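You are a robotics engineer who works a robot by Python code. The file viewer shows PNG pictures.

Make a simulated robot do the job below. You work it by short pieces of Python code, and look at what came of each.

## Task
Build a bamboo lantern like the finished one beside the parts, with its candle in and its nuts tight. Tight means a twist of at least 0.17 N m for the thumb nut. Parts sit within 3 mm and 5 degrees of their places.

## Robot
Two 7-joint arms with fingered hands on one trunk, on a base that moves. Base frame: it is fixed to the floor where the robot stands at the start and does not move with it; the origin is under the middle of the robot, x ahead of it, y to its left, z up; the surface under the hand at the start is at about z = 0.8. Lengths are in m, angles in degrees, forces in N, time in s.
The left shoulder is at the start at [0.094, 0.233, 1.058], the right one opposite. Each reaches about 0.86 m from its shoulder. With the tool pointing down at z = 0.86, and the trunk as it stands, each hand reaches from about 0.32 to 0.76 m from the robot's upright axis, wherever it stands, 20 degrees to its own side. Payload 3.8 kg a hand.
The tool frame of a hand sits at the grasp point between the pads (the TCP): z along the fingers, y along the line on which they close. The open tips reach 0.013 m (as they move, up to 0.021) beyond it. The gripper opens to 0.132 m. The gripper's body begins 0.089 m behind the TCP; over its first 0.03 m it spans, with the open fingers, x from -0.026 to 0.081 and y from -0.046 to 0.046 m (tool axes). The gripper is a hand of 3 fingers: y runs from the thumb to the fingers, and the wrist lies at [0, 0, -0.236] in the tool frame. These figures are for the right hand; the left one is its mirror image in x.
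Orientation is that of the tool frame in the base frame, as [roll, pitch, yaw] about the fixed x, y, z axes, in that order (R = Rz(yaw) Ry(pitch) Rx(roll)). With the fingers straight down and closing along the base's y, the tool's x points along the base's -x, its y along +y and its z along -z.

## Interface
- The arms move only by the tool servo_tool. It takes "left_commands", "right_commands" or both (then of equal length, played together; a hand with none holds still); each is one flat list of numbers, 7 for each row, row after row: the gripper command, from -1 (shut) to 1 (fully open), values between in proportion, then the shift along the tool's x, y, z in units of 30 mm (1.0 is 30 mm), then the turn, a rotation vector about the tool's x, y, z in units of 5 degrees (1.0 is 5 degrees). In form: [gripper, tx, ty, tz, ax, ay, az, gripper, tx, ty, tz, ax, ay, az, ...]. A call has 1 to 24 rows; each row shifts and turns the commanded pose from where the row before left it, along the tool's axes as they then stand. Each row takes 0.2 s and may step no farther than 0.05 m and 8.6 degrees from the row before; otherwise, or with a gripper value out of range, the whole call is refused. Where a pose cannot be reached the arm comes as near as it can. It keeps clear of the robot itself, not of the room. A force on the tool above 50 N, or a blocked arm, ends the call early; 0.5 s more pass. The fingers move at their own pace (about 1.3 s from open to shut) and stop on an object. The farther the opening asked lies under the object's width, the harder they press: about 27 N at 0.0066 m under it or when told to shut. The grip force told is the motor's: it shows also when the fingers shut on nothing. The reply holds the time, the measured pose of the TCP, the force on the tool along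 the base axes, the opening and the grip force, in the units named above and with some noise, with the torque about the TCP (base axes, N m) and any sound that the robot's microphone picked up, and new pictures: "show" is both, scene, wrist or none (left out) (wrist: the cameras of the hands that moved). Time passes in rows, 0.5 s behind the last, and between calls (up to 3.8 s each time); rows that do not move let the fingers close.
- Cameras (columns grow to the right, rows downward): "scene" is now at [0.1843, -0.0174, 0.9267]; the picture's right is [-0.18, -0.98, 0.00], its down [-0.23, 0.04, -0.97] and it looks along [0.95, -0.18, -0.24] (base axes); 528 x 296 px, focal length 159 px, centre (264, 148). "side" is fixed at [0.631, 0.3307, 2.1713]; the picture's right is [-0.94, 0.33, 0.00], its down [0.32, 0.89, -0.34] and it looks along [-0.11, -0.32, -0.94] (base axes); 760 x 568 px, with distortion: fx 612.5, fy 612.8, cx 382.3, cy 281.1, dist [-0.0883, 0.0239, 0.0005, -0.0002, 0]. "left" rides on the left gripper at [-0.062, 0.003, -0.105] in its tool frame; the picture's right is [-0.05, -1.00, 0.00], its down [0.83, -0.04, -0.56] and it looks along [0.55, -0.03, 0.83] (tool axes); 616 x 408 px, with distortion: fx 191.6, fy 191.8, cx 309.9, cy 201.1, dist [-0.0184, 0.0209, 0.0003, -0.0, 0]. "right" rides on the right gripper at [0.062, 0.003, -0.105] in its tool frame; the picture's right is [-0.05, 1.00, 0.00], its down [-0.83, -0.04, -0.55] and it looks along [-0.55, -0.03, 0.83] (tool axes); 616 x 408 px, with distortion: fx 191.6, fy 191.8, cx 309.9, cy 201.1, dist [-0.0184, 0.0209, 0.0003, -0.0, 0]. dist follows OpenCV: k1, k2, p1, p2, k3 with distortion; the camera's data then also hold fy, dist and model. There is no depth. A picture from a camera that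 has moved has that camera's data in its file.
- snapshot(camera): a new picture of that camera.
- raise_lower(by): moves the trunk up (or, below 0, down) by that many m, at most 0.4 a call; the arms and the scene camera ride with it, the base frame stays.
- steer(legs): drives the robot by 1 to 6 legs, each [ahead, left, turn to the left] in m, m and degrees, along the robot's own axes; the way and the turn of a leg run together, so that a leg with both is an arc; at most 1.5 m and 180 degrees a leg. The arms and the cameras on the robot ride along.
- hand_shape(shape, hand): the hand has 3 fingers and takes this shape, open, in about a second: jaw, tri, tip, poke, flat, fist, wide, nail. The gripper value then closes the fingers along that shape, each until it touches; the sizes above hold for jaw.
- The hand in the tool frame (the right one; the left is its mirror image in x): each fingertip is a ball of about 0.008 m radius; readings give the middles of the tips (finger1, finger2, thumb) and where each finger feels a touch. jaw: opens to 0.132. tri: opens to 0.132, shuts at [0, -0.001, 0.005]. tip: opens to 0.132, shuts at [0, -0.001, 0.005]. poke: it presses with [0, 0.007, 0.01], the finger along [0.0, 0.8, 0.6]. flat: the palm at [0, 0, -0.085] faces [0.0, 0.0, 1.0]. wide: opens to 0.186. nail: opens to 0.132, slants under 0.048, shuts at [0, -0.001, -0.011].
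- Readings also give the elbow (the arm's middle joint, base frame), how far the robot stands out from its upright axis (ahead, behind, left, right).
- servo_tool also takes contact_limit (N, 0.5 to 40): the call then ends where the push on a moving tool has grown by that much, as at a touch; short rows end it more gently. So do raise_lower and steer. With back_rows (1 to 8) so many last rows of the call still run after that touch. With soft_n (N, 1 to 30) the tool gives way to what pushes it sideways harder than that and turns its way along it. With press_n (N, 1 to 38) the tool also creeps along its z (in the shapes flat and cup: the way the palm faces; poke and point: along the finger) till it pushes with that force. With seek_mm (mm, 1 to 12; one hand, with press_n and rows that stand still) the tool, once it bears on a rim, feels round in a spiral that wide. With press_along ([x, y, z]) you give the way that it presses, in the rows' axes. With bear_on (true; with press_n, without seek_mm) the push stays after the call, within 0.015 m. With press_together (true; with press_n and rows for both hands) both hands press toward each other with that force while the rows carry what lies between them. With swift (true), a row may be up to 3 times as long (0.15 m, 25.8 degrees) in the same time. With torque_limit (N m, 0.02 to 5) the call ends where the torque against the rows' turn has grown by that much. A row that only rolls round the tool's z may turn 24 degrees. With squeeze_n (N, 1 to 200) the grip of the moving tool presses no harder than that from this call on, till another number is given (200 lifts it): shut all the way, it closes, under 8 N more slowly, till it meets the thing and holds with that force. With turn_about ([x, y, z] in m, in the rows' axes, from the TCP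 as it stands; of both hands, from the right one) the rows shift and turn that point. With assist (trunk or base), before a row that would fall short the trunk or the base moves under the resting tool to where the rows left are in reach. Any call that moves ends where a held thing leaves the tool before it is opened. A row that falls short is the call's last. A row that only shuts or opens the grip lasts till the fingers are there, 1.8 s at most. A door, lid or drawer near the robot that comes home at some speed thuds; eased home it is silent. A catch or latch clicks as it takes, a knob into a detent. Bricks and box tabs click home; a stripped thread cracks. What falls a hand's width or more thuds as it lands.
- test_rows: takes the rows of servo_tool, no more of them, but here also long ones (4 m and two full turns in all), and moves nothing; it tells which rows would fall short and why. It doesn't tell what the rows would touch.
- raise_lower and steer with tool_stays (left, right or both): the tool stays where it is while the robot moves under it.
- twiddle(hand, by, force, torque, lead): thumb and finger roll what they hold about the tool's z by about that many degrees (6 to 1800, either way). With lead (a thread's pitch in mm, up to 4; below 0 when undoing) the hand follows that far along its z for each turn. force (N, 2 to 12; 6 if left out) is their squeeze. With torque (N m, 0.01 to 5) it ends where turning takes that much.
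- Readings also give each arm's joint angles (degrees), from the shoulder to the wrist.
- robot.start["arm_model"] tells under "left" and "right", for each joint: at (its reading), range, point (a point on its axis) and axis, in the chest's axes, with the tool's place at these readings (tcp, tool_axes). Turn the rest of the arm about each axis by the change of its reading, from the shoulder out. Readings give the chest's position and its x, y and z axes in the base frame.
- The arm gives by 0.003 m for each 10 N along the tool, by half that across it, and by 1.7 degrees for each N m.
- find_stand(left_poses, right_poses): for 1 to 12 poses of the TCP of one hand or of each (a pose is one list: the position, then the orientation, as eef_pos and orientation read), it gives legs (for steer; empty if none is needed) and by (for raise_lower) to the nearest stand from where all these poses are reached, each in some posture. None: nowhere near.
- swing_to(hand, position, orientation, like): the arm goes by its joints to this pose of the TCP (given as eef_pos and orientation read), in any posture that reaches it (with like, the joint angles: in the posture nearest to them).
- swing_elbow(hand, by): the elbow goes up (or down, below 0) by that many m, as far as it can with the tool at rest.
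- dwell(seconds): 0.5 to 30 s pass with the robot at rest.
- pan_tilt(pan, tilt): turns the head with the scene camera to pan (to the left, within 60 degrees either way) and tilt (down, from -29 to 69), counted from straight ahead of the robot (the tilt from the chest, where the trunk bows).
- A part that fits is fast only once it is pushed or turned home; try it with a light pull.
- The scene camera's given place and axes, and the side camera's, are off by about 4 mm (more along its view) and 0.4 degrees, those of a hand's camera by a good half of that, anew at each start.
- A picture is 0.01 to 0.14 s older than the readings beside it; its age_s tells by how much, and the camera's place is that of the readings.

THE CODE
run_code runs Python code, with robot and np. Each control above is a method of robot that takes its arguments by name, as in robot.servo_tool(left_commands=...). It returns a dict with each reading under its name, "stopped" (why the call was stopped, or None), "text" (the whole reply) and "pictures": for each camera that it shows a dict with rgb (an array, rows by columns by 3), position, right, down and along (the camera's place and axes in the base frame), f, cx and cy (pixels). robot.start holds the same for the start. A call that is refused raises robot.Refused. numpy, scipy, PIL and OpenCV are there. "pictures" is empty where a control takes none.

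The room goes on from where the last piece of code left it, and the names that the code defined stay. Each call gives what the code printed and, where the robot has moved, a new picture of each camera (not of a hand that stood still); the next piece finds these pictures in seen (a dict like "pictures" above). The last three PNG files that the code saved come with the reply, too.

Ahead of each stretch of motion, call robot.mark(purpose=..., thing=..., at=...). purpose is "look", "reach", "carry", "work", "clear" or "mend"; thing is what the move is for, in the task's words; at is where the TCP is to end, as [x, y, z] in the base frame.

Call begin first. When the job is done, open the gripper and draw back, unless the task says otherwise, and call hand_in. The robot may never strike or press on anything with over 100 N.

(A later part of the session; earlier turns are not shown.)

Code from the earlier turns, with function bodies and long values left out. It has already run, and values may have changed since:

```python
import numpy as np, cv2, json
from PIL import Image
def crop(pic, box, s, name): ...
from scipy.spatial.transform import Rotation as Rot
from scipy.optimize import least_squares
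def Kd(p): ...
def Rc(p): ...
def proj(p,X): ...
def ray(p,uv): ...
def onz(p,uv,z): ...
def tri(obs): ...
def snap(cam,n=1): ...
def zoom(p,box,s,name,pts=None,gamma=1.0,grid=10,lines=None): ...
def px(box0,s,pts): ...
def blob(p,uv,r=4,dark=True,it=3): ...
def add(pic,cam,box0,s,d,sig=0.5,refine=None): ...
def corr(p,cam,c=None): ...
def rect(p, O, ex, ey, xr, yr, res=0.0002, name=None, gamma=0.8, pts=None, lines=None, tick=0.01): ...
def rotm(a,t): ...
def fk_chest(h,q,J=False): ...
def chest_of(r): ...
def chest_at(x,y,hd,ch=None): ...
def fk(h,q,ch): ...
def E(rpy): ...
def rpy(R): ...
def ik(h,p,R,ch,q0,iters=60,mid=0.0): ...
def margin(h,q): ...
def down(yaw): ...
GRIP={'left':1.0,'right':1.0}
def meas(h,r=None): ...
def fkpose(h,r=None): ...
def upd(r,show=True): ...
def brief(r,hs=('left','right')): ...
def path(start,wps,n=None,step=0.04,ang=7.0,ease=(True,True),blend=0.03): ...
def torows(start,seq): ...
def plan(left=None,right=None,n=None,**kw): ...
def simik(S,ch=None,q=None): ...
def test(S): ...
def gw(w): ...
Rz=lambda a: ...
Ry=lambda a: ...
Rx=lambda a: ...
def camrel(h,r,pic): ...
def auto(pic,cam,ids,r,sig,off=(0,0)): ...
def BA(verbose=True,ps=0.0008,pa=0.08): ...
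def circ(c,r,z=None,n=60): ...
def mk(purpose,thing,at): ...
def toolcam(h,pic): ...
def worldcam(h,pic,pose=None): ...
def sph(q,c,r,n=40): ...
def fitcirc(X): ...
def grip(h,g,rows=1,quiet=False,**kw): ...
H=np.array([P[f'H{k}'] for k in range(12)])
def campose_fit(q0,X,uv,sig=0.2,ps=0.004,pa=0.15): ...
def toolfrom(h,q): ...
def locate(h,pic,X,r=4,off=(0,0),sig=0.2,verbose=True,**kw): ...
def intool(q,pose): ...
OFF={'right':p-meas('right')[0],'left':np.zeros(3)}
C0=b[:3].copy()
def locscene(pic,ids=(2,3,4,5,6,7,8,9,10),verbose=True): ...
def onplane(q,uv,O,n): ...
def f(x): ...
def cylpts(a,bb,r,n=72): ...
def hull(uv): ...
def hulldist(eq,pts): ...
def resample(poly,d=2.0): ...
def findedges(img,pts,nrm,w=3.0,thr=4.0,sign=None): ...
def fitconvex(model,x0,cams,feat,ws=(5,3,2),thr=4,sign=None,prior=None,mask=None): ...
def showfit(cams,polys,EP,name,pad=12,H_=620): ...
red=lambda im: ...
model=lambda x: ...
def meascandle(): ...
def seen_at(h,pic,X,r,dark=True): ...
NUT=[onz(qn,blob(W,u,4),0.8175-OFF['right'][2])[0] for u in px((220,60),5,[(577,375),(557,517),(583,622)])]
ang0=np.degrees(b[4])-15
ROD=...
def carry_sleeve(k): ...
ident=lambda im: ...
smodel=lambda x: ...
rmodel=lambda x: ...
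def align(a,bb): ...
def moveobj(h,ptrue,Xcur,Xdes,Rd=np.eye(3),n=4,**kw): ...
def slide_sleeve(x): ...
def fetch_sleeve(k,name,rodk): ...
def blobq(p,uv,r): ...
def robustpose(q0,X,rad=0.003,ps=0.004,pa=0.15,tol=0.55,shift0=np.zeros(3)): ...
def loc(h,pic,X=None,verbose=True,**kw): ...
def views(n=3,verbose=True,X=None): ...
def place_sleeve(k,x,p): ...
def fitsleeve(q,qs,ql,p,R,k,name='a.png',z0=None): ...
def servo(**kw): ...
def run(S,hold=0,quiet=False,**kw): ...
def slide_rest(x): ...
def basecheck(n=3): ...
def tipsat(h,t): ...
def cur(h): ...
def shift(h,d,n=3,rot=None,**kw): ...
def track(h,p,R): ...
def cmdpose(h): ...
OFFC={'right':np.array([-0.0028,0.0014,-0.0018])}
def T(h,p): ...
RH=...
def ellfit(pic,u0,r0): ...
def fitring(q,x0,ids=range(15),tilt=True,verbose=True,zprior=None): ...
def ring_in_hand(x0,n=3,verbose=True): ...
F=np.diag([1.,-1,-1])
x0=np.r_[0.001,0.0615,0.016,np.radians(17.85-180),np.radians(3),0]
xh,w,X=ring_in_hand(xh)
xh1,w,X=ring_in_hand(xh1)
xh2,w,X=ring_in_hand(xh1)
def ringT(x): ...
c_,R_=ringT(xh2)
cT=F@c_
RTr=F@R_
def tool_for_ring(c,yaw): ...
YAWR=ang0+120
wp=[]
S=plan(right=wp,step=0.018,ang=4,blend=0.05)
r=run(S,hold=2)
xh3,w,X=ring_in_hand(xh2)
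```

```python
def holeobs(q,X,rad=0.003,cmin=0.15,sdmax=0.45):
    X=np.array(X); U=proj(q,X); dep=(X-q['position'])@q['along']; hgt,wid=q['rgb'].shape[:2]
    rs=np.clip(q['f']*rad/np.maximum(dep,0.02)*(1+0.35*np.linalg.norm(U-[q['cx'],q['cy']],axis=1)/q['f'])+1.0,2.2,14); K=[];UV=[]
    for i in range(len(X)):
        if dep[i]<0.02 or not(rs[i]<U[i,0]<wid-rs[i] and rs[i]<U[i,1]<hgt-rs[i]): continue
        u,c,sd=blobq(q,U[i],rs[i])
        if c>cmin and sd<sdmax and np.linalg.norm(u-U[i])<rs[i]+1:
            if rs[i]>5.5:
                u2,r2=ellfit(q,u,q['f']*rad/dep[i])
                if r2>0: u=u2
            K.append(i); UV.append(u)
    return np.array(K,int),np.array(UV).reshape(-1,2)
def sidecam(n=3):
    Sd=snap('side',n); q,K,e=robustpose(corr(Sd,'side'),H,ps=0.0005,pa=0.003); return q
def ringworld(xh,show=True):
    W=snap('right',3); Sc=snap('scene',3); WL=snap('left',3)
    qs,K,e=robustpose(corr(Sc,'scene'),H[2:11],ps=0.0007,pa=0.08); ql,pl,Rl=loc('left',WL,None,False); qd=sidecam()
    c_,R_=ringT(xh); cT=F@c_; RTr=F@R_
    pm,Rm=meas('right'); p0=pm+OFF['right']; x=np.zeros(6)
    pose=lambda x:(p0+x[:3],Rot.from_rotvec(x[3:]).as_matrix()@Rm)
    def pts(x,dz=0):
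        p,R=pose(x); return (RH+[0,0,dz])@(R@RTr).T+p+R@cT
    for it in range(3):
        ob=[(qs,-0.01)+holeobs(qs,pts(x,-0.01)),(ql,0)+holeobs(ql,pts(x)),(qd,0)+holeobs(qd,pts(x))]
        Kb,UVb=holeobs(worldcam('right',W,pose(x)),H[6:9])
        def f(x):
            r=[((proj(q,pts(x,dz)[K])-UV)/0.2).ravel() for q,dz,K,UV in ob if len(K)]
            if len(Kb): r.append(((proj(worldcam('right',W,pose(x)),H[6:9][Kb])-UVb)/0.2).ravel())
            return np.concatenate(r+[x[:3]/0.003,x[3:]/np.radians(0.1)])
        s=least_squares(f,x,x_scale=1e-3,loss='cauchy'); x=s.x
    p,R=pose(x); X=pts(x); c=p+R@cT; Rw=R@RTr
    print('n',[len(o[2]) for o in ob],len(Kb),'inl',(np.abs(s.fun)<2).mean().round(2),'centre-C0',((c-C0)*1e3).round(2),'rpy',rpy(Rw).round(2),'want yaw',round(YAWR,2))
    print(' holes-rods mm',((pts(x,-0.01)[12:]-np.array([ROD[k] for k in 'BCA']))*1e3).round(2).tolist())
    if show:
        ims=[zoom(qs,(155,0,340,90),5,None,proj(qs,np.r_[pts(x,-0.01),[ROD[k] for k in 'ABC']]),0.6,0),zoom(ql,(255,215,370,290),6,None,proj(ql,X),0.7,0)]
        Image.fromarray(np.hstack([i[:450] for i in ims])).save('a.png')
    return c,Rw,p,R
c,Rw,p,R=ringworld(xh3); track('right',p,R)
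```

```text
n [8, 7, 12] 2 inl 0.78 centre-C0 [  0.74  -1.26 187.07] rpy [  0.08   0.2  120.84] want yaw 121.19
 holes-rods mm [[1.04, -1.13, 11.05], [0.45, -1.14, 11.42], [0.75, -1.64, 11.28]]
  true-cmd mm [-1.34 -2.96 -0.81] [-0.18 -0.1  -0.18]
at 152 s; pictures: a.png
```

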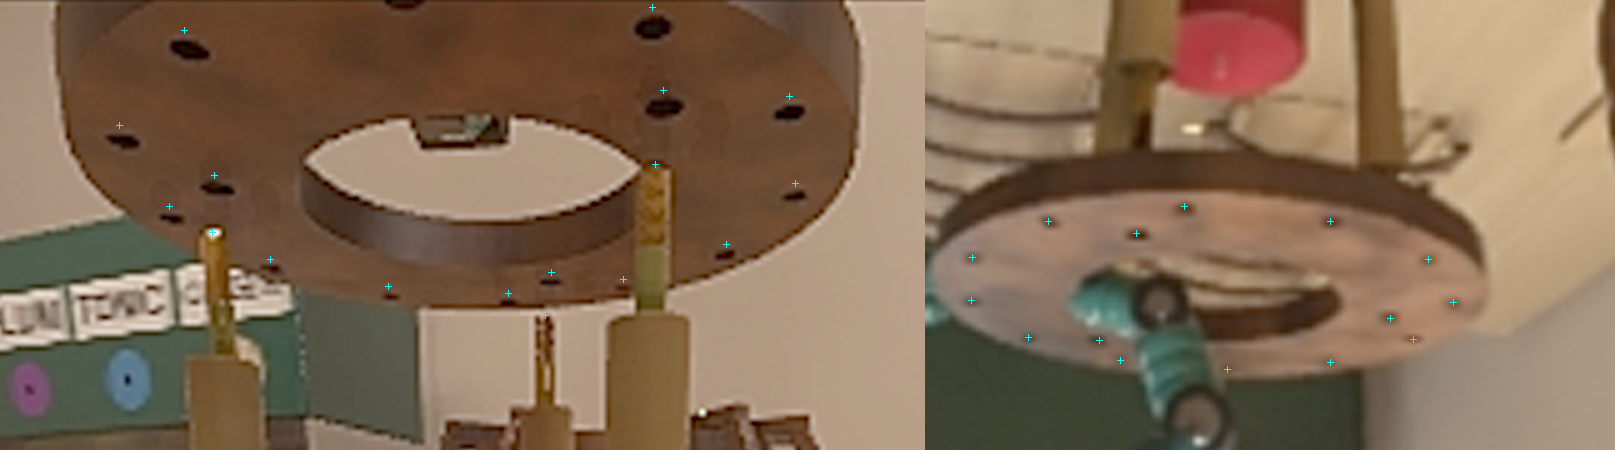

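```python
TH=0.0128
def ringworld(xh,show=True,freeth=False):
    global TH
    W=snap('right',3); Sc=snap('scene',3); WL=snap('left',3)
    qs,K,e=robustpose(corr(Sc,'scene'),H[2:11],ps=0.0007,pa=0.08); ql,pl,Rl=loc('left',WL,None,False); qd=sidecam()
    c_,R_=ringT(xh); cT=F@c_; RTr=F@R_
    pm,Rm=meas('right'); p0=cur('right')[0]+OFFC['right']; x=np.zeros(7); x[6]=TH
    pose=lambda x:(p0+x[:3],Rot.from_rotvec(x[3:6]).as_matrix()@Rm)
    def pts(x,dz=0):
        p,R=pose(x); return (RH+[0,0,-dz*x[6]])@(R@RTr).T+p+R@cT
    for it in range(3):
        ob=[(qs,1)+holeobs(qs,pts(x,1)),(ql,0)+holeobs(ql,pts(x)),(qd,0)+holeobs(qd,pts(x))]
        Kb,UVb=holeobs(worldcam('right',W,pose(x)),H[6:9])
        def f(x):
            r=[((proj(q,pts(x,dz)[K])-UV)/0.2).ravel() for q,dz,K,UV in ob if len(K)]
            if len(Kb): r.append(((proj(worldcam('right',W,pose(x)),H[6:9][Kb])-UVb)/0.2).ravel())
            return np.concatenate(r+[x[:3]/0.003,x[3:6]/np.radians(0.1),[(x[6]-TH)/(0.01 if freeth else 1e-5)]])
        s=least_squares(f,x,x_scale=1e-3,loss='cauchy'); x=s.x
    p,R=pose(x); X=pts(x); c=p+R@cT; Rw=R@RTr
    print('n',[len(o[2]) for o in ob],len(Kb),'inl',(np.abs(s.fun)<2).mean().round(2),'th',x[6].round(4),'centre-C0',((c-C0)*1e3).round(2),'rpy',rpy(Rw).round(2),'want yaw',round(YAWR,2))
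    print(' holes-rods mm',((pts(x,1)[12:]-np.array([ROD[k] for k in 'BCA']))*1e3).round(2).tolist())
    if freeth: TH=x[6]
    if show:
        ims=[zoom(qs,(155,0,340,90),5,None,proj(qs,np.r_[pts(x,1),[ROD[k] for k in 'ABC']]),0.6,0),zoom(ql,(255,215,370,290),6,None,proj(ql,X),0.7,0)]
        Image.fromarray(np.hstack([i[:450] for i in ims])).save('a.png')
    return c,Rw,p,R
c,Rw,p,R=ringworld(xh3,freeth=True); track('right',p,R)
```

```text
n [9, 7, 12] 2 inl 0.94 th 0.0128 centre-C0 [  0.77  -1.36 187.27] rpy [  0.08   0.2  120.8 ] want yaw 121.19
 holes-rods mm [[1.1, -1.21, 8.46], [0.44, -1.22, 8.82], [0.78, -1.79, 8.68]]
  true-cmd mm [-1.32 -3.01 -0.62] [-0.18 -0.1  -0.22]
at 152 s; pictures: a.png
```

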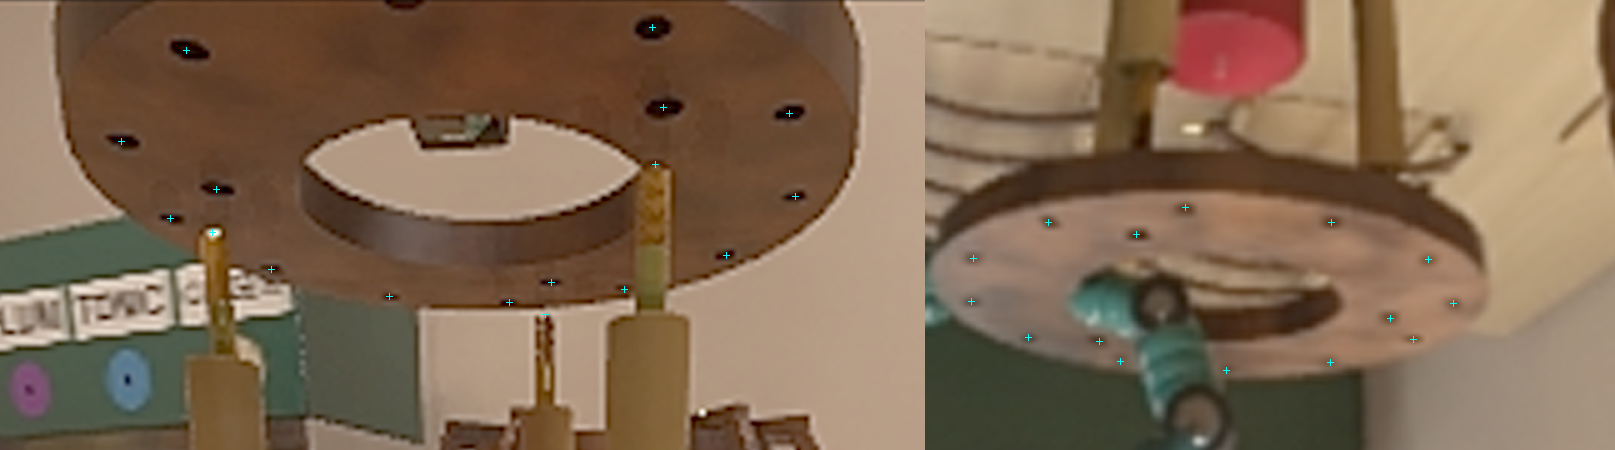

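```python
Rd=Rz(YAWR)@Rw.T
r=moveobj('right',p,c,[C0[0],C0[1],0.9893+TH+0.0025],Rd,4,hold=2,quiet=True)
xh3,w,X=ring_in_hand(xh3)
c,Rw,p,R=ringworld(xh3); track('right',p,R)
e=np.r_[C0[:2]-c[:2],0]
if np.linalg.norm(e)<0.001 and abs(rpy(Rw)[2]-YAWR)<0.4:
    pc,Rcm,_=cur('right')
    r=run({'right':[(pc+e*0.8+[0,0,-d],Rcm,-1) for d in (0.0005,0.002,0.004,0.006,0.008,0.010,0.012)]},contact_limit=3.5)
    xh3,w,X=ring_in_hand(xh3); c,Rw,p,R=ringworld(xh3); track('right',p,R)
```

```text
ring [-0.0001  0.0619  0.0151] yaw -162.58 tilt [-0.75  0.1 ] res [0.07 0.04 0.05 0.33 0.08 0.06 0.   0.29 0.05 0.   0.   0.09 0.13 0.08 0.02]
n [8, 10, 13] 3 inl 0.93 th 0.0128 centre-C0 [  0.65   1.22 181.46] rpy [  0.15   0.05 121.41] want yaw 121.19
 holes-rods mm [[0.44, 1.09, 2.8], [0.81, 1.09, 3.0], [0.62, 1.41, 2.74]]
  true-cmd mm [-0.65 -2.04 -0.13] [-0.31  0.    0.  ]
at 153 s; pictures: scene, right, side, a.png
```

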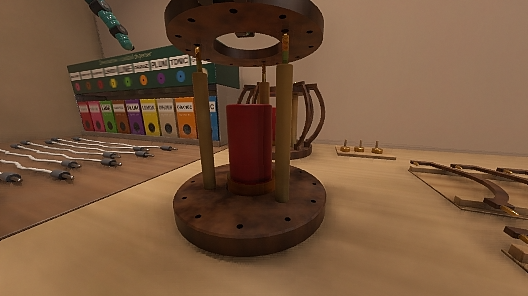

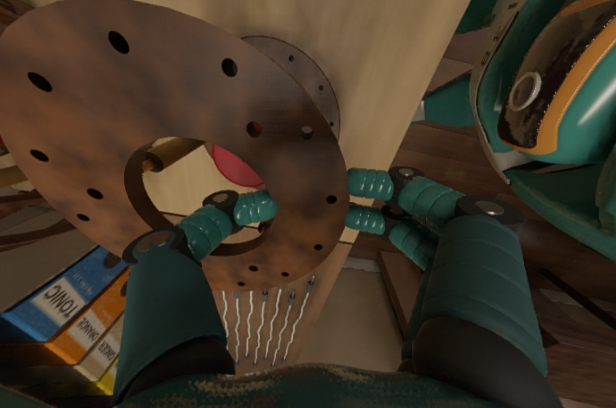

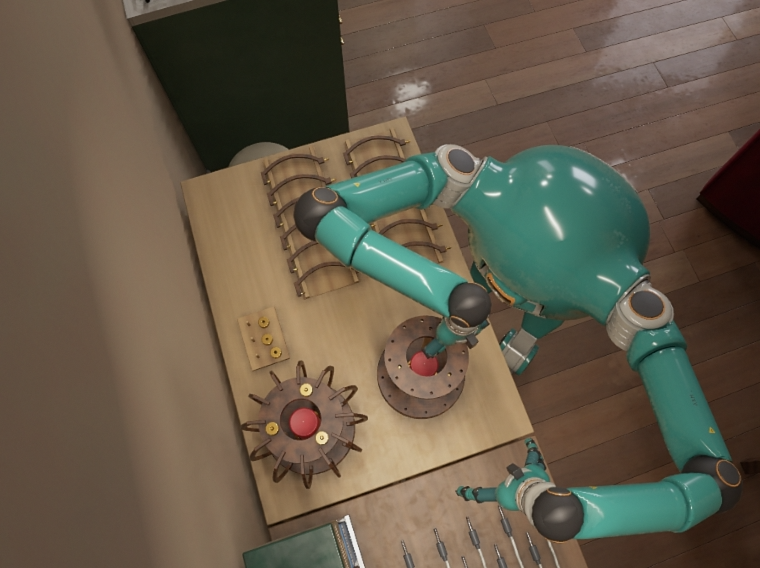

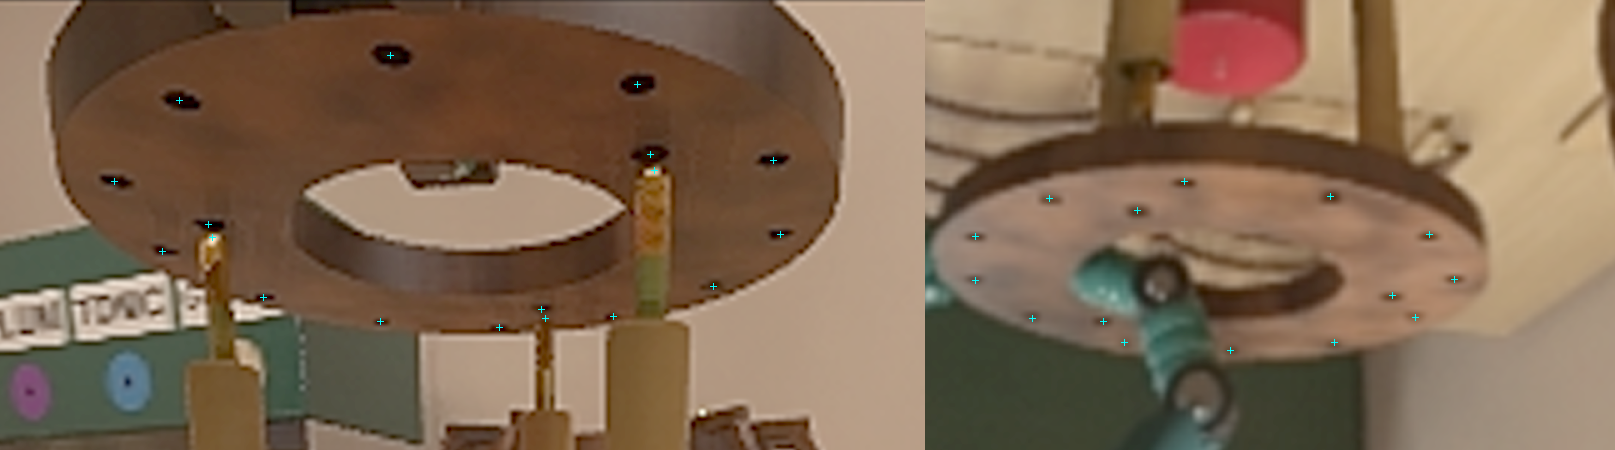

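```python
pc,Rcm,_=cur('right'); e=np.r_[C0[:2]-c[:2],0]
r=run({'right':[(pc+e*0.6+[0,0,-d],Rz(-0.1)@Rcm,-1) for d in (0.0003,0.0012,0.003,0.005,0.007,0.009,0.011)]},contact_limit=3.5)
xh3,w,X=ring_in_hand(xh3); c,Rw,p,R=ringworld(xh3); track('right',p,R)
```

```text
t 154.6 stopped: None
  right [0.4096, 0.1019, 0.9774] [-179.4, -0.3, -76.1] F [-0.1, 0.2, -1.4] T [-0.02, 0.06, -0.02] w 0.0345 g 18.2 q [140.0, 51.1, -73.1, 120.6, -62.0, 89.9, 117.6]
  | right_touch: [[0.0105, 0.0197, -0.0111], [-0.0116, 0.0197, -0.0113], [0.0026, -0.0211, -0.0094]]
  | right joints allow a turn about the tool's z of: [70.0, -300.0]
  ring [-0.0001  0.0613  0.0166] yaw -162.69 tilt [ 0.37 -0.85] res [0.08 0.05 0.09 0.02 0.15 0.06 0.   0.18 0.11 0.   0.   0.21 0.1  0.02 0.06]
n [7, 11, 12] 2 inl 0.9 th 0.0128 centre-C0 [  0.38   1.   172.58] rpy [ -0.59   1.36 121.2 ] want yaw 121.19
 holes-rods mm [[0.65, 0.79, -7.36], [0.66, 0.8, -5.86], [0.64, 0.83, -4.86]]
  true-cmd mm [-0.01 -1.33  0.6 ] [-0.39  0.    0.01]
at 155 s; pictures: scene, right, side, a.png
```

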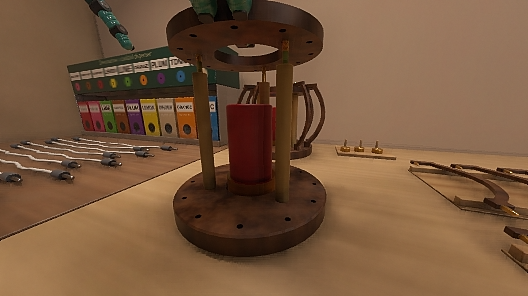

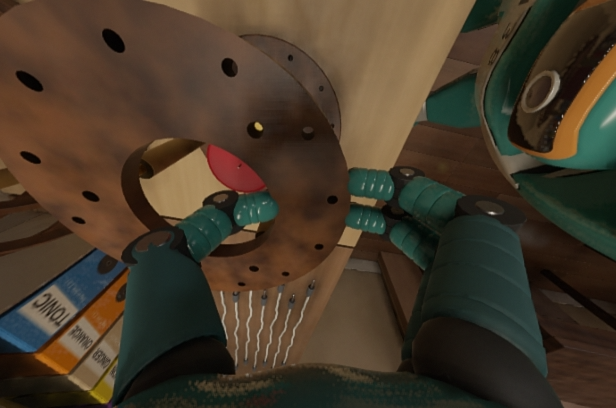

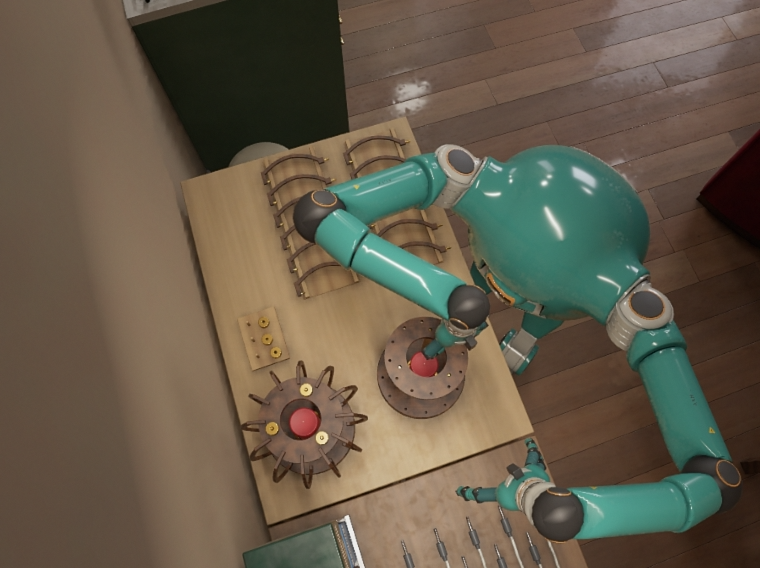

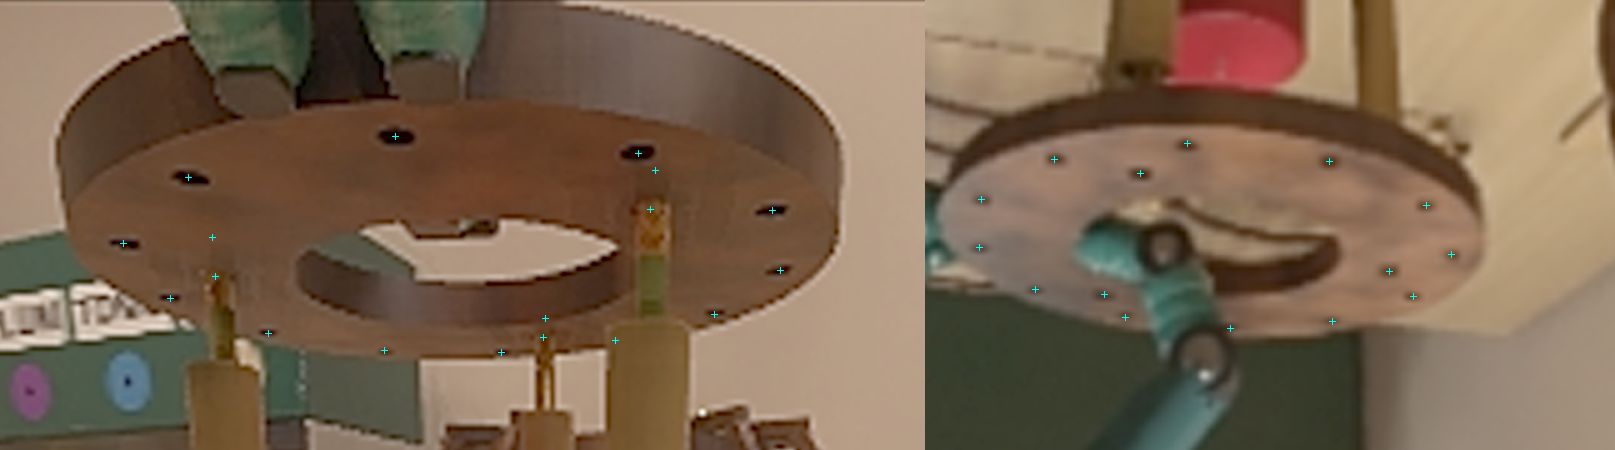

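```python
pc,Rcm,_=cur('right'); e=np.array([-0.0009,-0.0010,0])
r=run({'right':[(pc+e+[0,0,-d],Rcm,-1) for d in (0.0005,0.002,0.005,0.008,0.011,0.014,0.017,0.0185,0.0195)]},contact_limit=4)
xh3,w,X=ring_in_hand(xh3); c,Rw,p,R=ringworld(xh3); track('right',p,R)
```

```text
t 156.7 stopped: None
  right [0.4068, 0.101, 0.9594] [-179.3, -0.1, -76.1] F [1.0, 0.4, -1.1] T [-0.04, 0.11, 0.0] w 0.0345 g 18.2 q [138.3, 50.7, -74.2, 122.5, -64.3, 88.2, 118.8]
  | right_touch: [[0.0106, 0.02, -0.0108], [-0.0109, 0.02, -0.0105], [0.0007, -0.0203, -0.0115]]
  | right joints allow a turn about the tool's z of: [70.0, -300.0]
  ring [-0.0001  0.0614  0.0164] yaw -162.71 tilt [ 0.31 -0.99] res [0.1  0.05 0.06 0.87 0.13 0.   0.   0.11 0.25 0.   0.   0.57 1.34 2.43 0.47]
n [4, 9, 12] 2 inl 0.9 th 0.0128 centre-C0 [ -0.61   0.59 154.19] rpy [ -0.57   1.42 121.18] want yaw 121.19
 holes-rods mm [[-0.32, 0.37, -25.81], [-0.34, 0.38, -24.21], [-0.35, 0.39, -23.25]]
  true-cmd mm [-0.16 -0.73  1.77] [-0.3  -0.03  0.01]
at 157 s; pictures: scene, right, side, a.png
```

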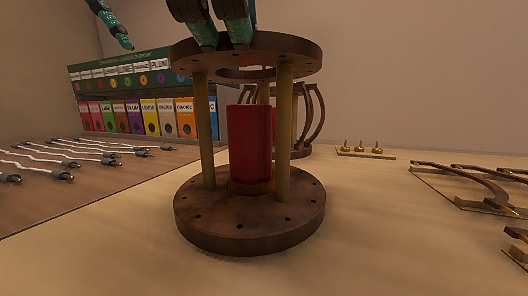

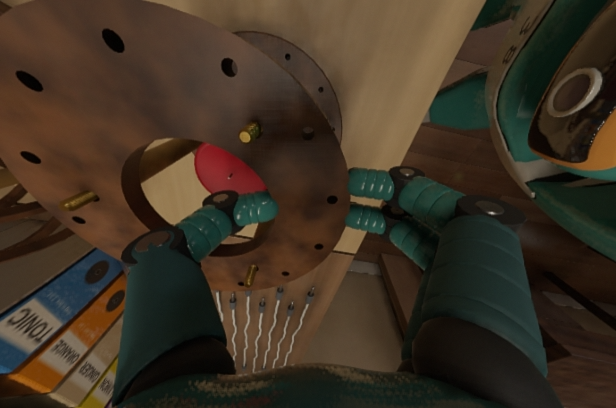

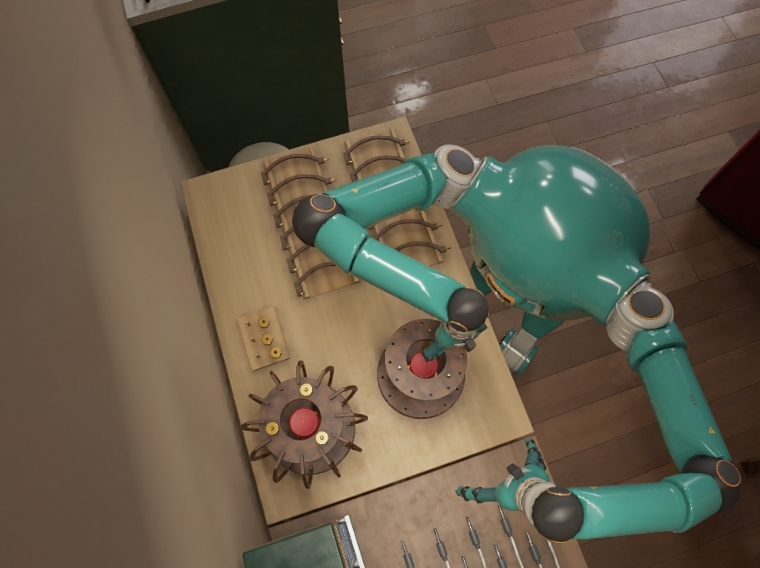

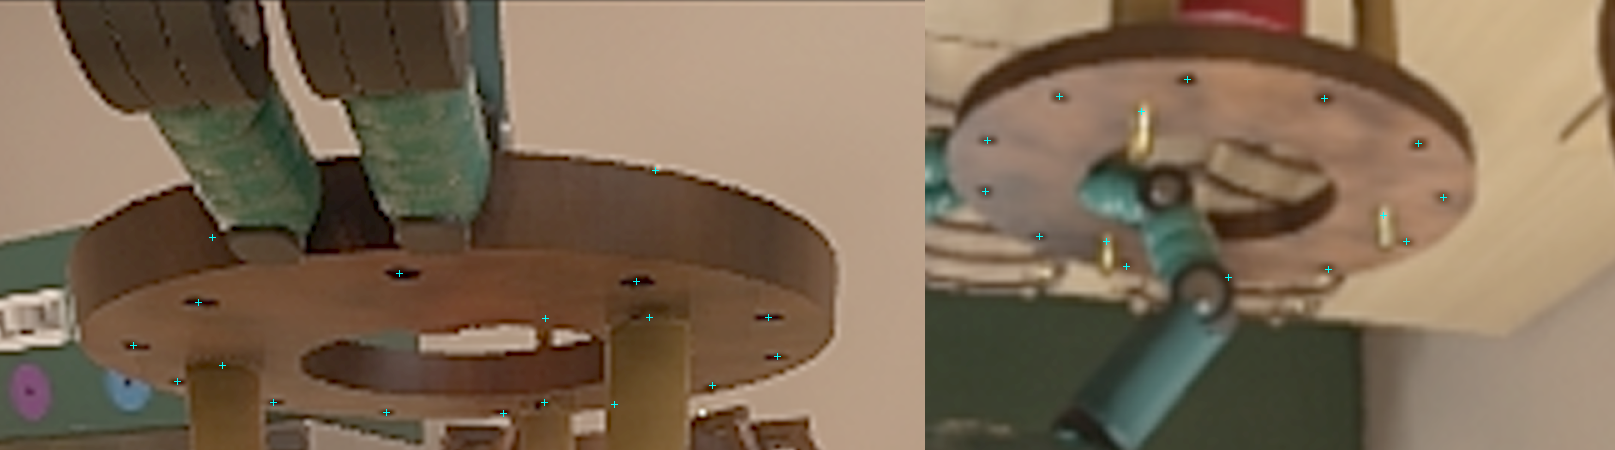

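```python
pc,Rcm,_=cur('right'); mk('clear','top ring',pc+[0,0,0.06])
r=upd(servo(right_commands=[gw(0.048),0,0,0,0,0,0]*2),False); GRIP['right']=gw(0.048)
NUTT=[np.array(n)+[-0.0031,0.0015,-0.002] for n in NUT]
mk('reach','first thumb nut',NUTT[0])
S=plan(right=[(np.r_[pc[:2],1.02],down(284)),(T('right',[0.60,-0.02,1.015]),down(285),gw(0.042)),(T('right',[NUTT[0][0],NUTT[0][1],0.90]),down(285),gw(0.036)),(T('right',[NUTT[0][0],NUTT[0][1],0.845]),down(285),gw(0.036))],step=0.03,blend=0.03); t=test(S)
r=run(S,hold=1)
W=snap('right',3); q=worldcam('right',W); zoom(q,(180,100,460,300),5,'a.png',proj(q,[n-OFF['right'] for n in NUTT]),gamma=0.7)
zoom(snap('scene',4),(165,25,340,265),4,'b.png',gamma=0.7)
```

```text
test: every row is in reach
right fingertips at the last pose, as now bent (base frame): [[0.736, -0.136, 0.856], [0.73, -0.113, 0.856], [0.796, -0.107, 0.858]]
t 162.8 stopped: None
  right [0.7636, -0.1166, 0.8458] [179.8, -0.1, -75.0] F [0.0, 0.9, 0.7] T [-0.01, 0.01, 0.0] w 0.0367 g 0.0 q [106.7, 88.0, -78.0, 92.1, -80.1, 84.4, 43.6]
  | right joints allow a turn about the tool's z of: [130.0, -210.0]
at 163 s; pictures: scene, right, side, a.png, b.png
```

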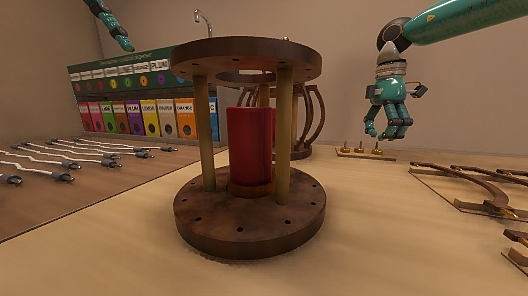

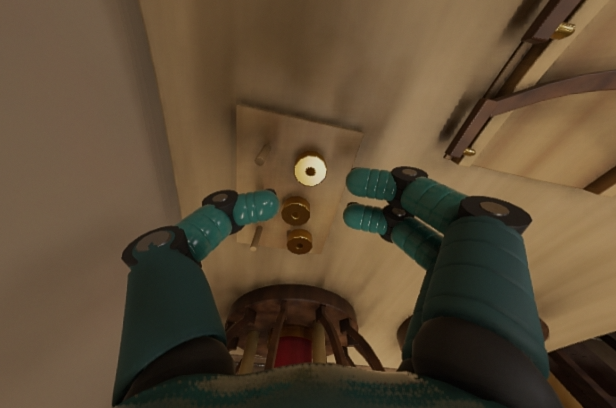

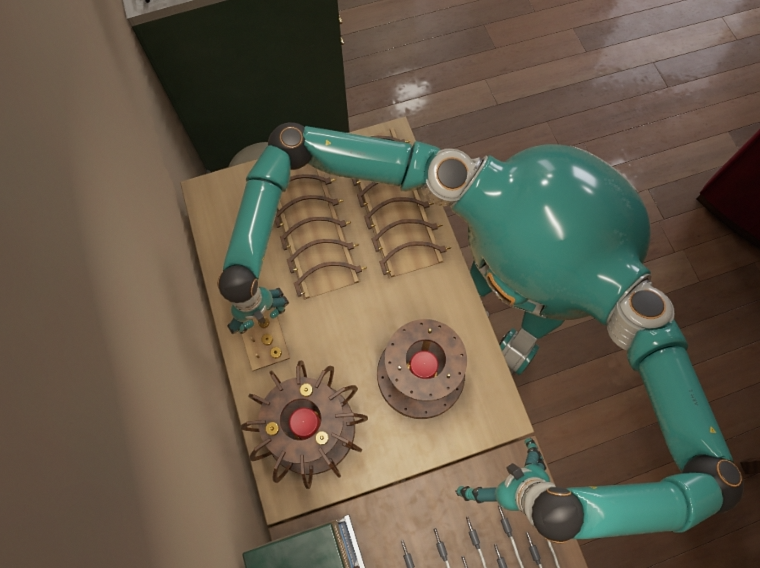

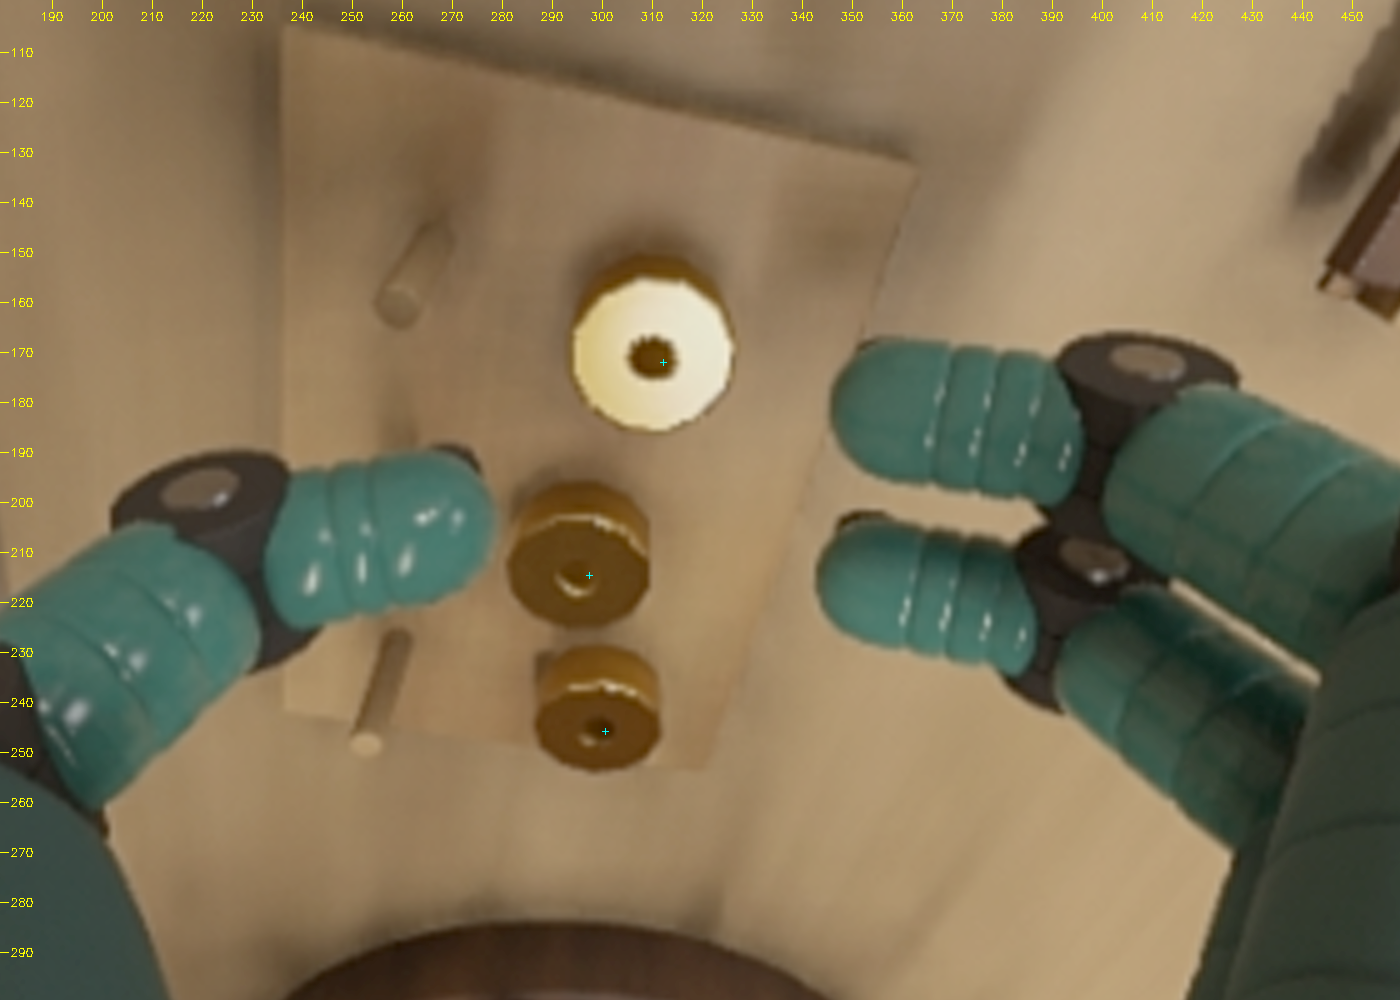

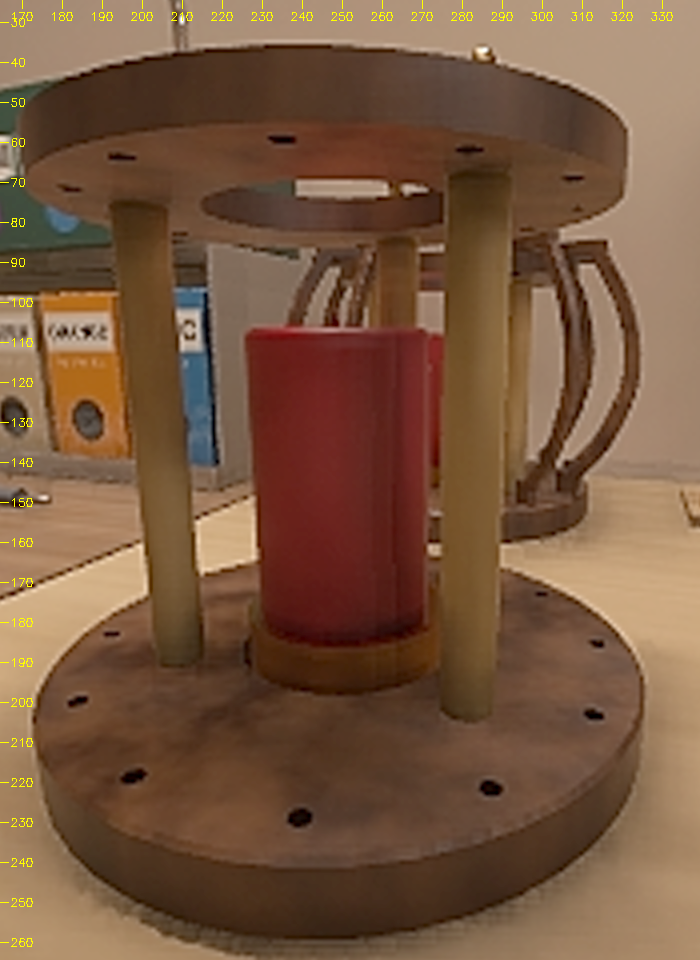

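```python
def ringseat(cams,z0=0.9763):
    def pts(x,dz): return (RH+[0,0,-dz*TH])@(Rot.from_rotvec([x[4],x[5],0]).as_matrix()@Rz(YAWR+np.degrees(x[3]))).T+x[:3]
    x=np.r_[C0[:2],z0,0,0,0]
    for it in range(3):
        ob=[(q,dz)+holeobs(q,pts(x,dz)[:12]) for q,dz in cams]
        s=least_squares(lambda x:np.concatenate([((proj(q,pts(x,dz)[K])-UV)/0.2).ravel() for q,dz,K,UV in ob if len(K)]),x,x_scale=1e-3,loss='cauchy'); x=s.x
    print('ring: centre-C0',((x[:3]-C0)*1e3).round(2),'yaw,tilts',np.degrees(x[3:]).round(2),[len(o[2]) for o in ob]); return x,pts(x,0)
Sc=snap('scene',4); WL=snap('left',4); qs,K,e=robustpose(corr(Sc,'scene'),H[2:11],ps=0.0007,pa=0.08); ql,pl,Rl=loc('left',WL); qd=sidecam(4)
xs,HR=ringseat([(qs,1),(ql,0),(qd,0)]); basecheck()
q=worldcam('right',W)
uv=px((180,100),5,[(652,357),(577,574),(597,729)])
for z in (0.814,0.816,0.818): print(z,onz(q,uv,z).round(4).tolist())
n0=onz(q,uv,0.816)
zoom(q,(270,140,345,262),8,'a.png',lines=sum([[proj(q,circ(n,0.012)),proj(q,circ(n,0.012,0.806))] for n in n0],[]),gamma=0.7)
pg=onz(q,px((180,100),5,[(435,240),(399,638)]),0.806); print('pegs',pg,np.linalg.norm(pg[0]-pg[1]))
```

```text
left true-read [-1.7 -2.6 -0. ] [-0.03  0.09  0.08] n 8 maxres 0.28
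ring: centre-C0 [ -0.03   0.55 152.35] yaw,tilts [ 0.16 -0.05 -0.14] [5, 10, 12]
base shift mm, deg [-0.15 -0.04 -0.03] n 8
0.814 [[0.7645, -0.1145, 0.814], [0.7688, -0.0709, 0.814], [0.7585, -0.0334, 0.814]]
0.816 [[0.7647, -0.1153, 0.816], [0.7689, -0.0725, 0.816], [0.7588, -0.0355, 0.816]]
0.818 [[0.7649, -0.1162, 0.818], [0.7691, -0.074, 0.818], [0.7591, -0.0376, 0.818]]
pegs [[ 0.7998 -0.1229  0.806 ]
 [ 0.8    -0.0419  0.806 ]] 0.08097315068135129
at 163 s; pictures: a.png
```

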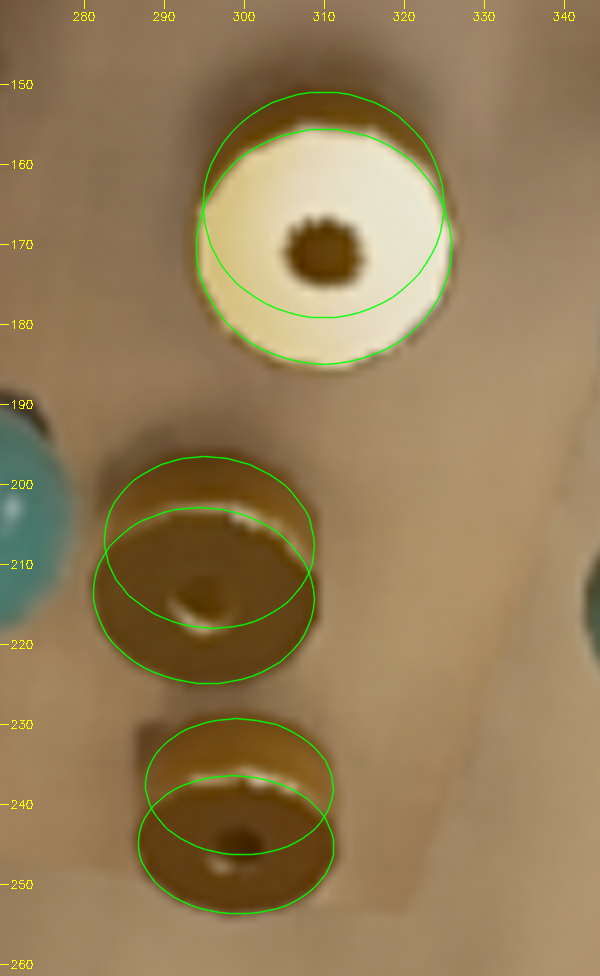

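```python
def nut_in_hand(verbose=True,name=None):
    W=snap('right',3); q=toolcam('right',W)
    model=lambda x:np.r_[x[:3]]+np.c_[0.01215*np.cos(tt),0.01215*np.sin(tt),0*tt]
    u=blob(W,proj(q,[0,0.002,-0.0135])[0],7,it=6); return W,q,u
def pick_nut(n_read,name,yaw=285):
    Rg=down(yaw); pm,Rm=meas('right'); pc,Rcm,_=cur('right'); d=pc-pm
    d=0.5*d
    tgt=np.r_[n_read[:2],0.8085]-0.0018*Rg[:,1]+[d[0],d[1],0]
    r=run(plan(right=[(tgt,Rg,gw(0.036))],step=0.012),contact_limit=4,quiet=True); assert not r['stopped'],r['text']
    g=GRIP['right']
    r=upd(servo(right_commands=[g,0,0,0,0,0,0]*4,press_n=3),False); brief(r,['right'])
    r=upd(servo(right_commands=[-1,0,0,0,0,0,0]*2,press_n=3,squeeze_n=8),False); GRIP['right']=-1; brief(r,['right']); print(r['right_fingertips'])
    return r
r=pick_nut(onz(q,uv,0.8168)[0],'first thumb nut')
mk('carry','first thumb nut',ROD['B'])
r=shift('right',[0,0,0.032],4); print(r['right_fingertips'])
W=snap('right',3); zoom(W,(240,150,380,260),9,'a.png',gamma=0.7); zoom(snap('scene',4),(340,100,420,165),12,'b.png',gamma=0.7)
```

```text
t 165.9 stopped: None
  right [0.7667, -0.1146, 0.8049] [179.8, -0.1, -75.0] F [0.0, 0.1, 1.0] T [0.03, 0.04, 0.01] w 0.0367 g 0.1 q [102.5, 86.1, -78.9, 91.3, -82.1, 79.6, 43.6]
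  | left_mean force: [-0.25, 0.07, -0.23]
  | right_mean force: [-0.04, 0.05, 0.16]
  | right_touch: [[0.0122, 0.0221, -0.0032], -, -]
  | right joints allow a turn about the tool's z of: [130.0, -210.0]
t 167.4 stopped: None
  right [0.7661, -0.1138, 0.8042] [179.8, -0.1, -75.0] F [0.0, 0.6, 1.6] T [-0.05, 0.01, 0.01] w 0.0174 g 8.3 q [102.4, 86.0, -78.9, 91.3, -82.1, 79.5, 43.6]
  | left_mean force: [-0.27, -0.07, -0.39]
  | right_mean force: [-0.51, 0.1, 2.87]
  | right_touch: [[0.01, 0.0109, -0.0093], [-0.0083, 0.0081, -0.0076], [0.0021, -0.0135, -0.0115]]
  | right joints allow a turn about the tool's z of: [130.0, -210.0]
[[0.0122, 0.0149, -0.0119], [-0.0119, 0.0126, -0.012], [0.0002, -0.0193, -0.0122]]
t 168.6 stopped: None
  right [0.767, -0.1138, 0.8357] [179.8, -0.1, -75.0] F [0.6, -0.5, -0.4] T [0.0, -0.02, 0.03] w 0.0148 g 8.4 q [104.9, 87.0, -77.2, 91.3, -80.9, 83.6, 43.4]
  | right_touch: [[0.0085, 0.0106, -0.0095], [-0.0068, 0.0079, -0.0073], [0.0031, -0.0114, -0.0107]]
  | right joints allow a turn about the tool's z of: [130.0, -210.0]
[[0.0113, 0.0148, -0.0101], [-0.0123, 0.0127, -0.0113], [0.0005, -0.0195, -0.0116]]
at 169 s; pictures: scene, right, side, a.png, b.png
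```

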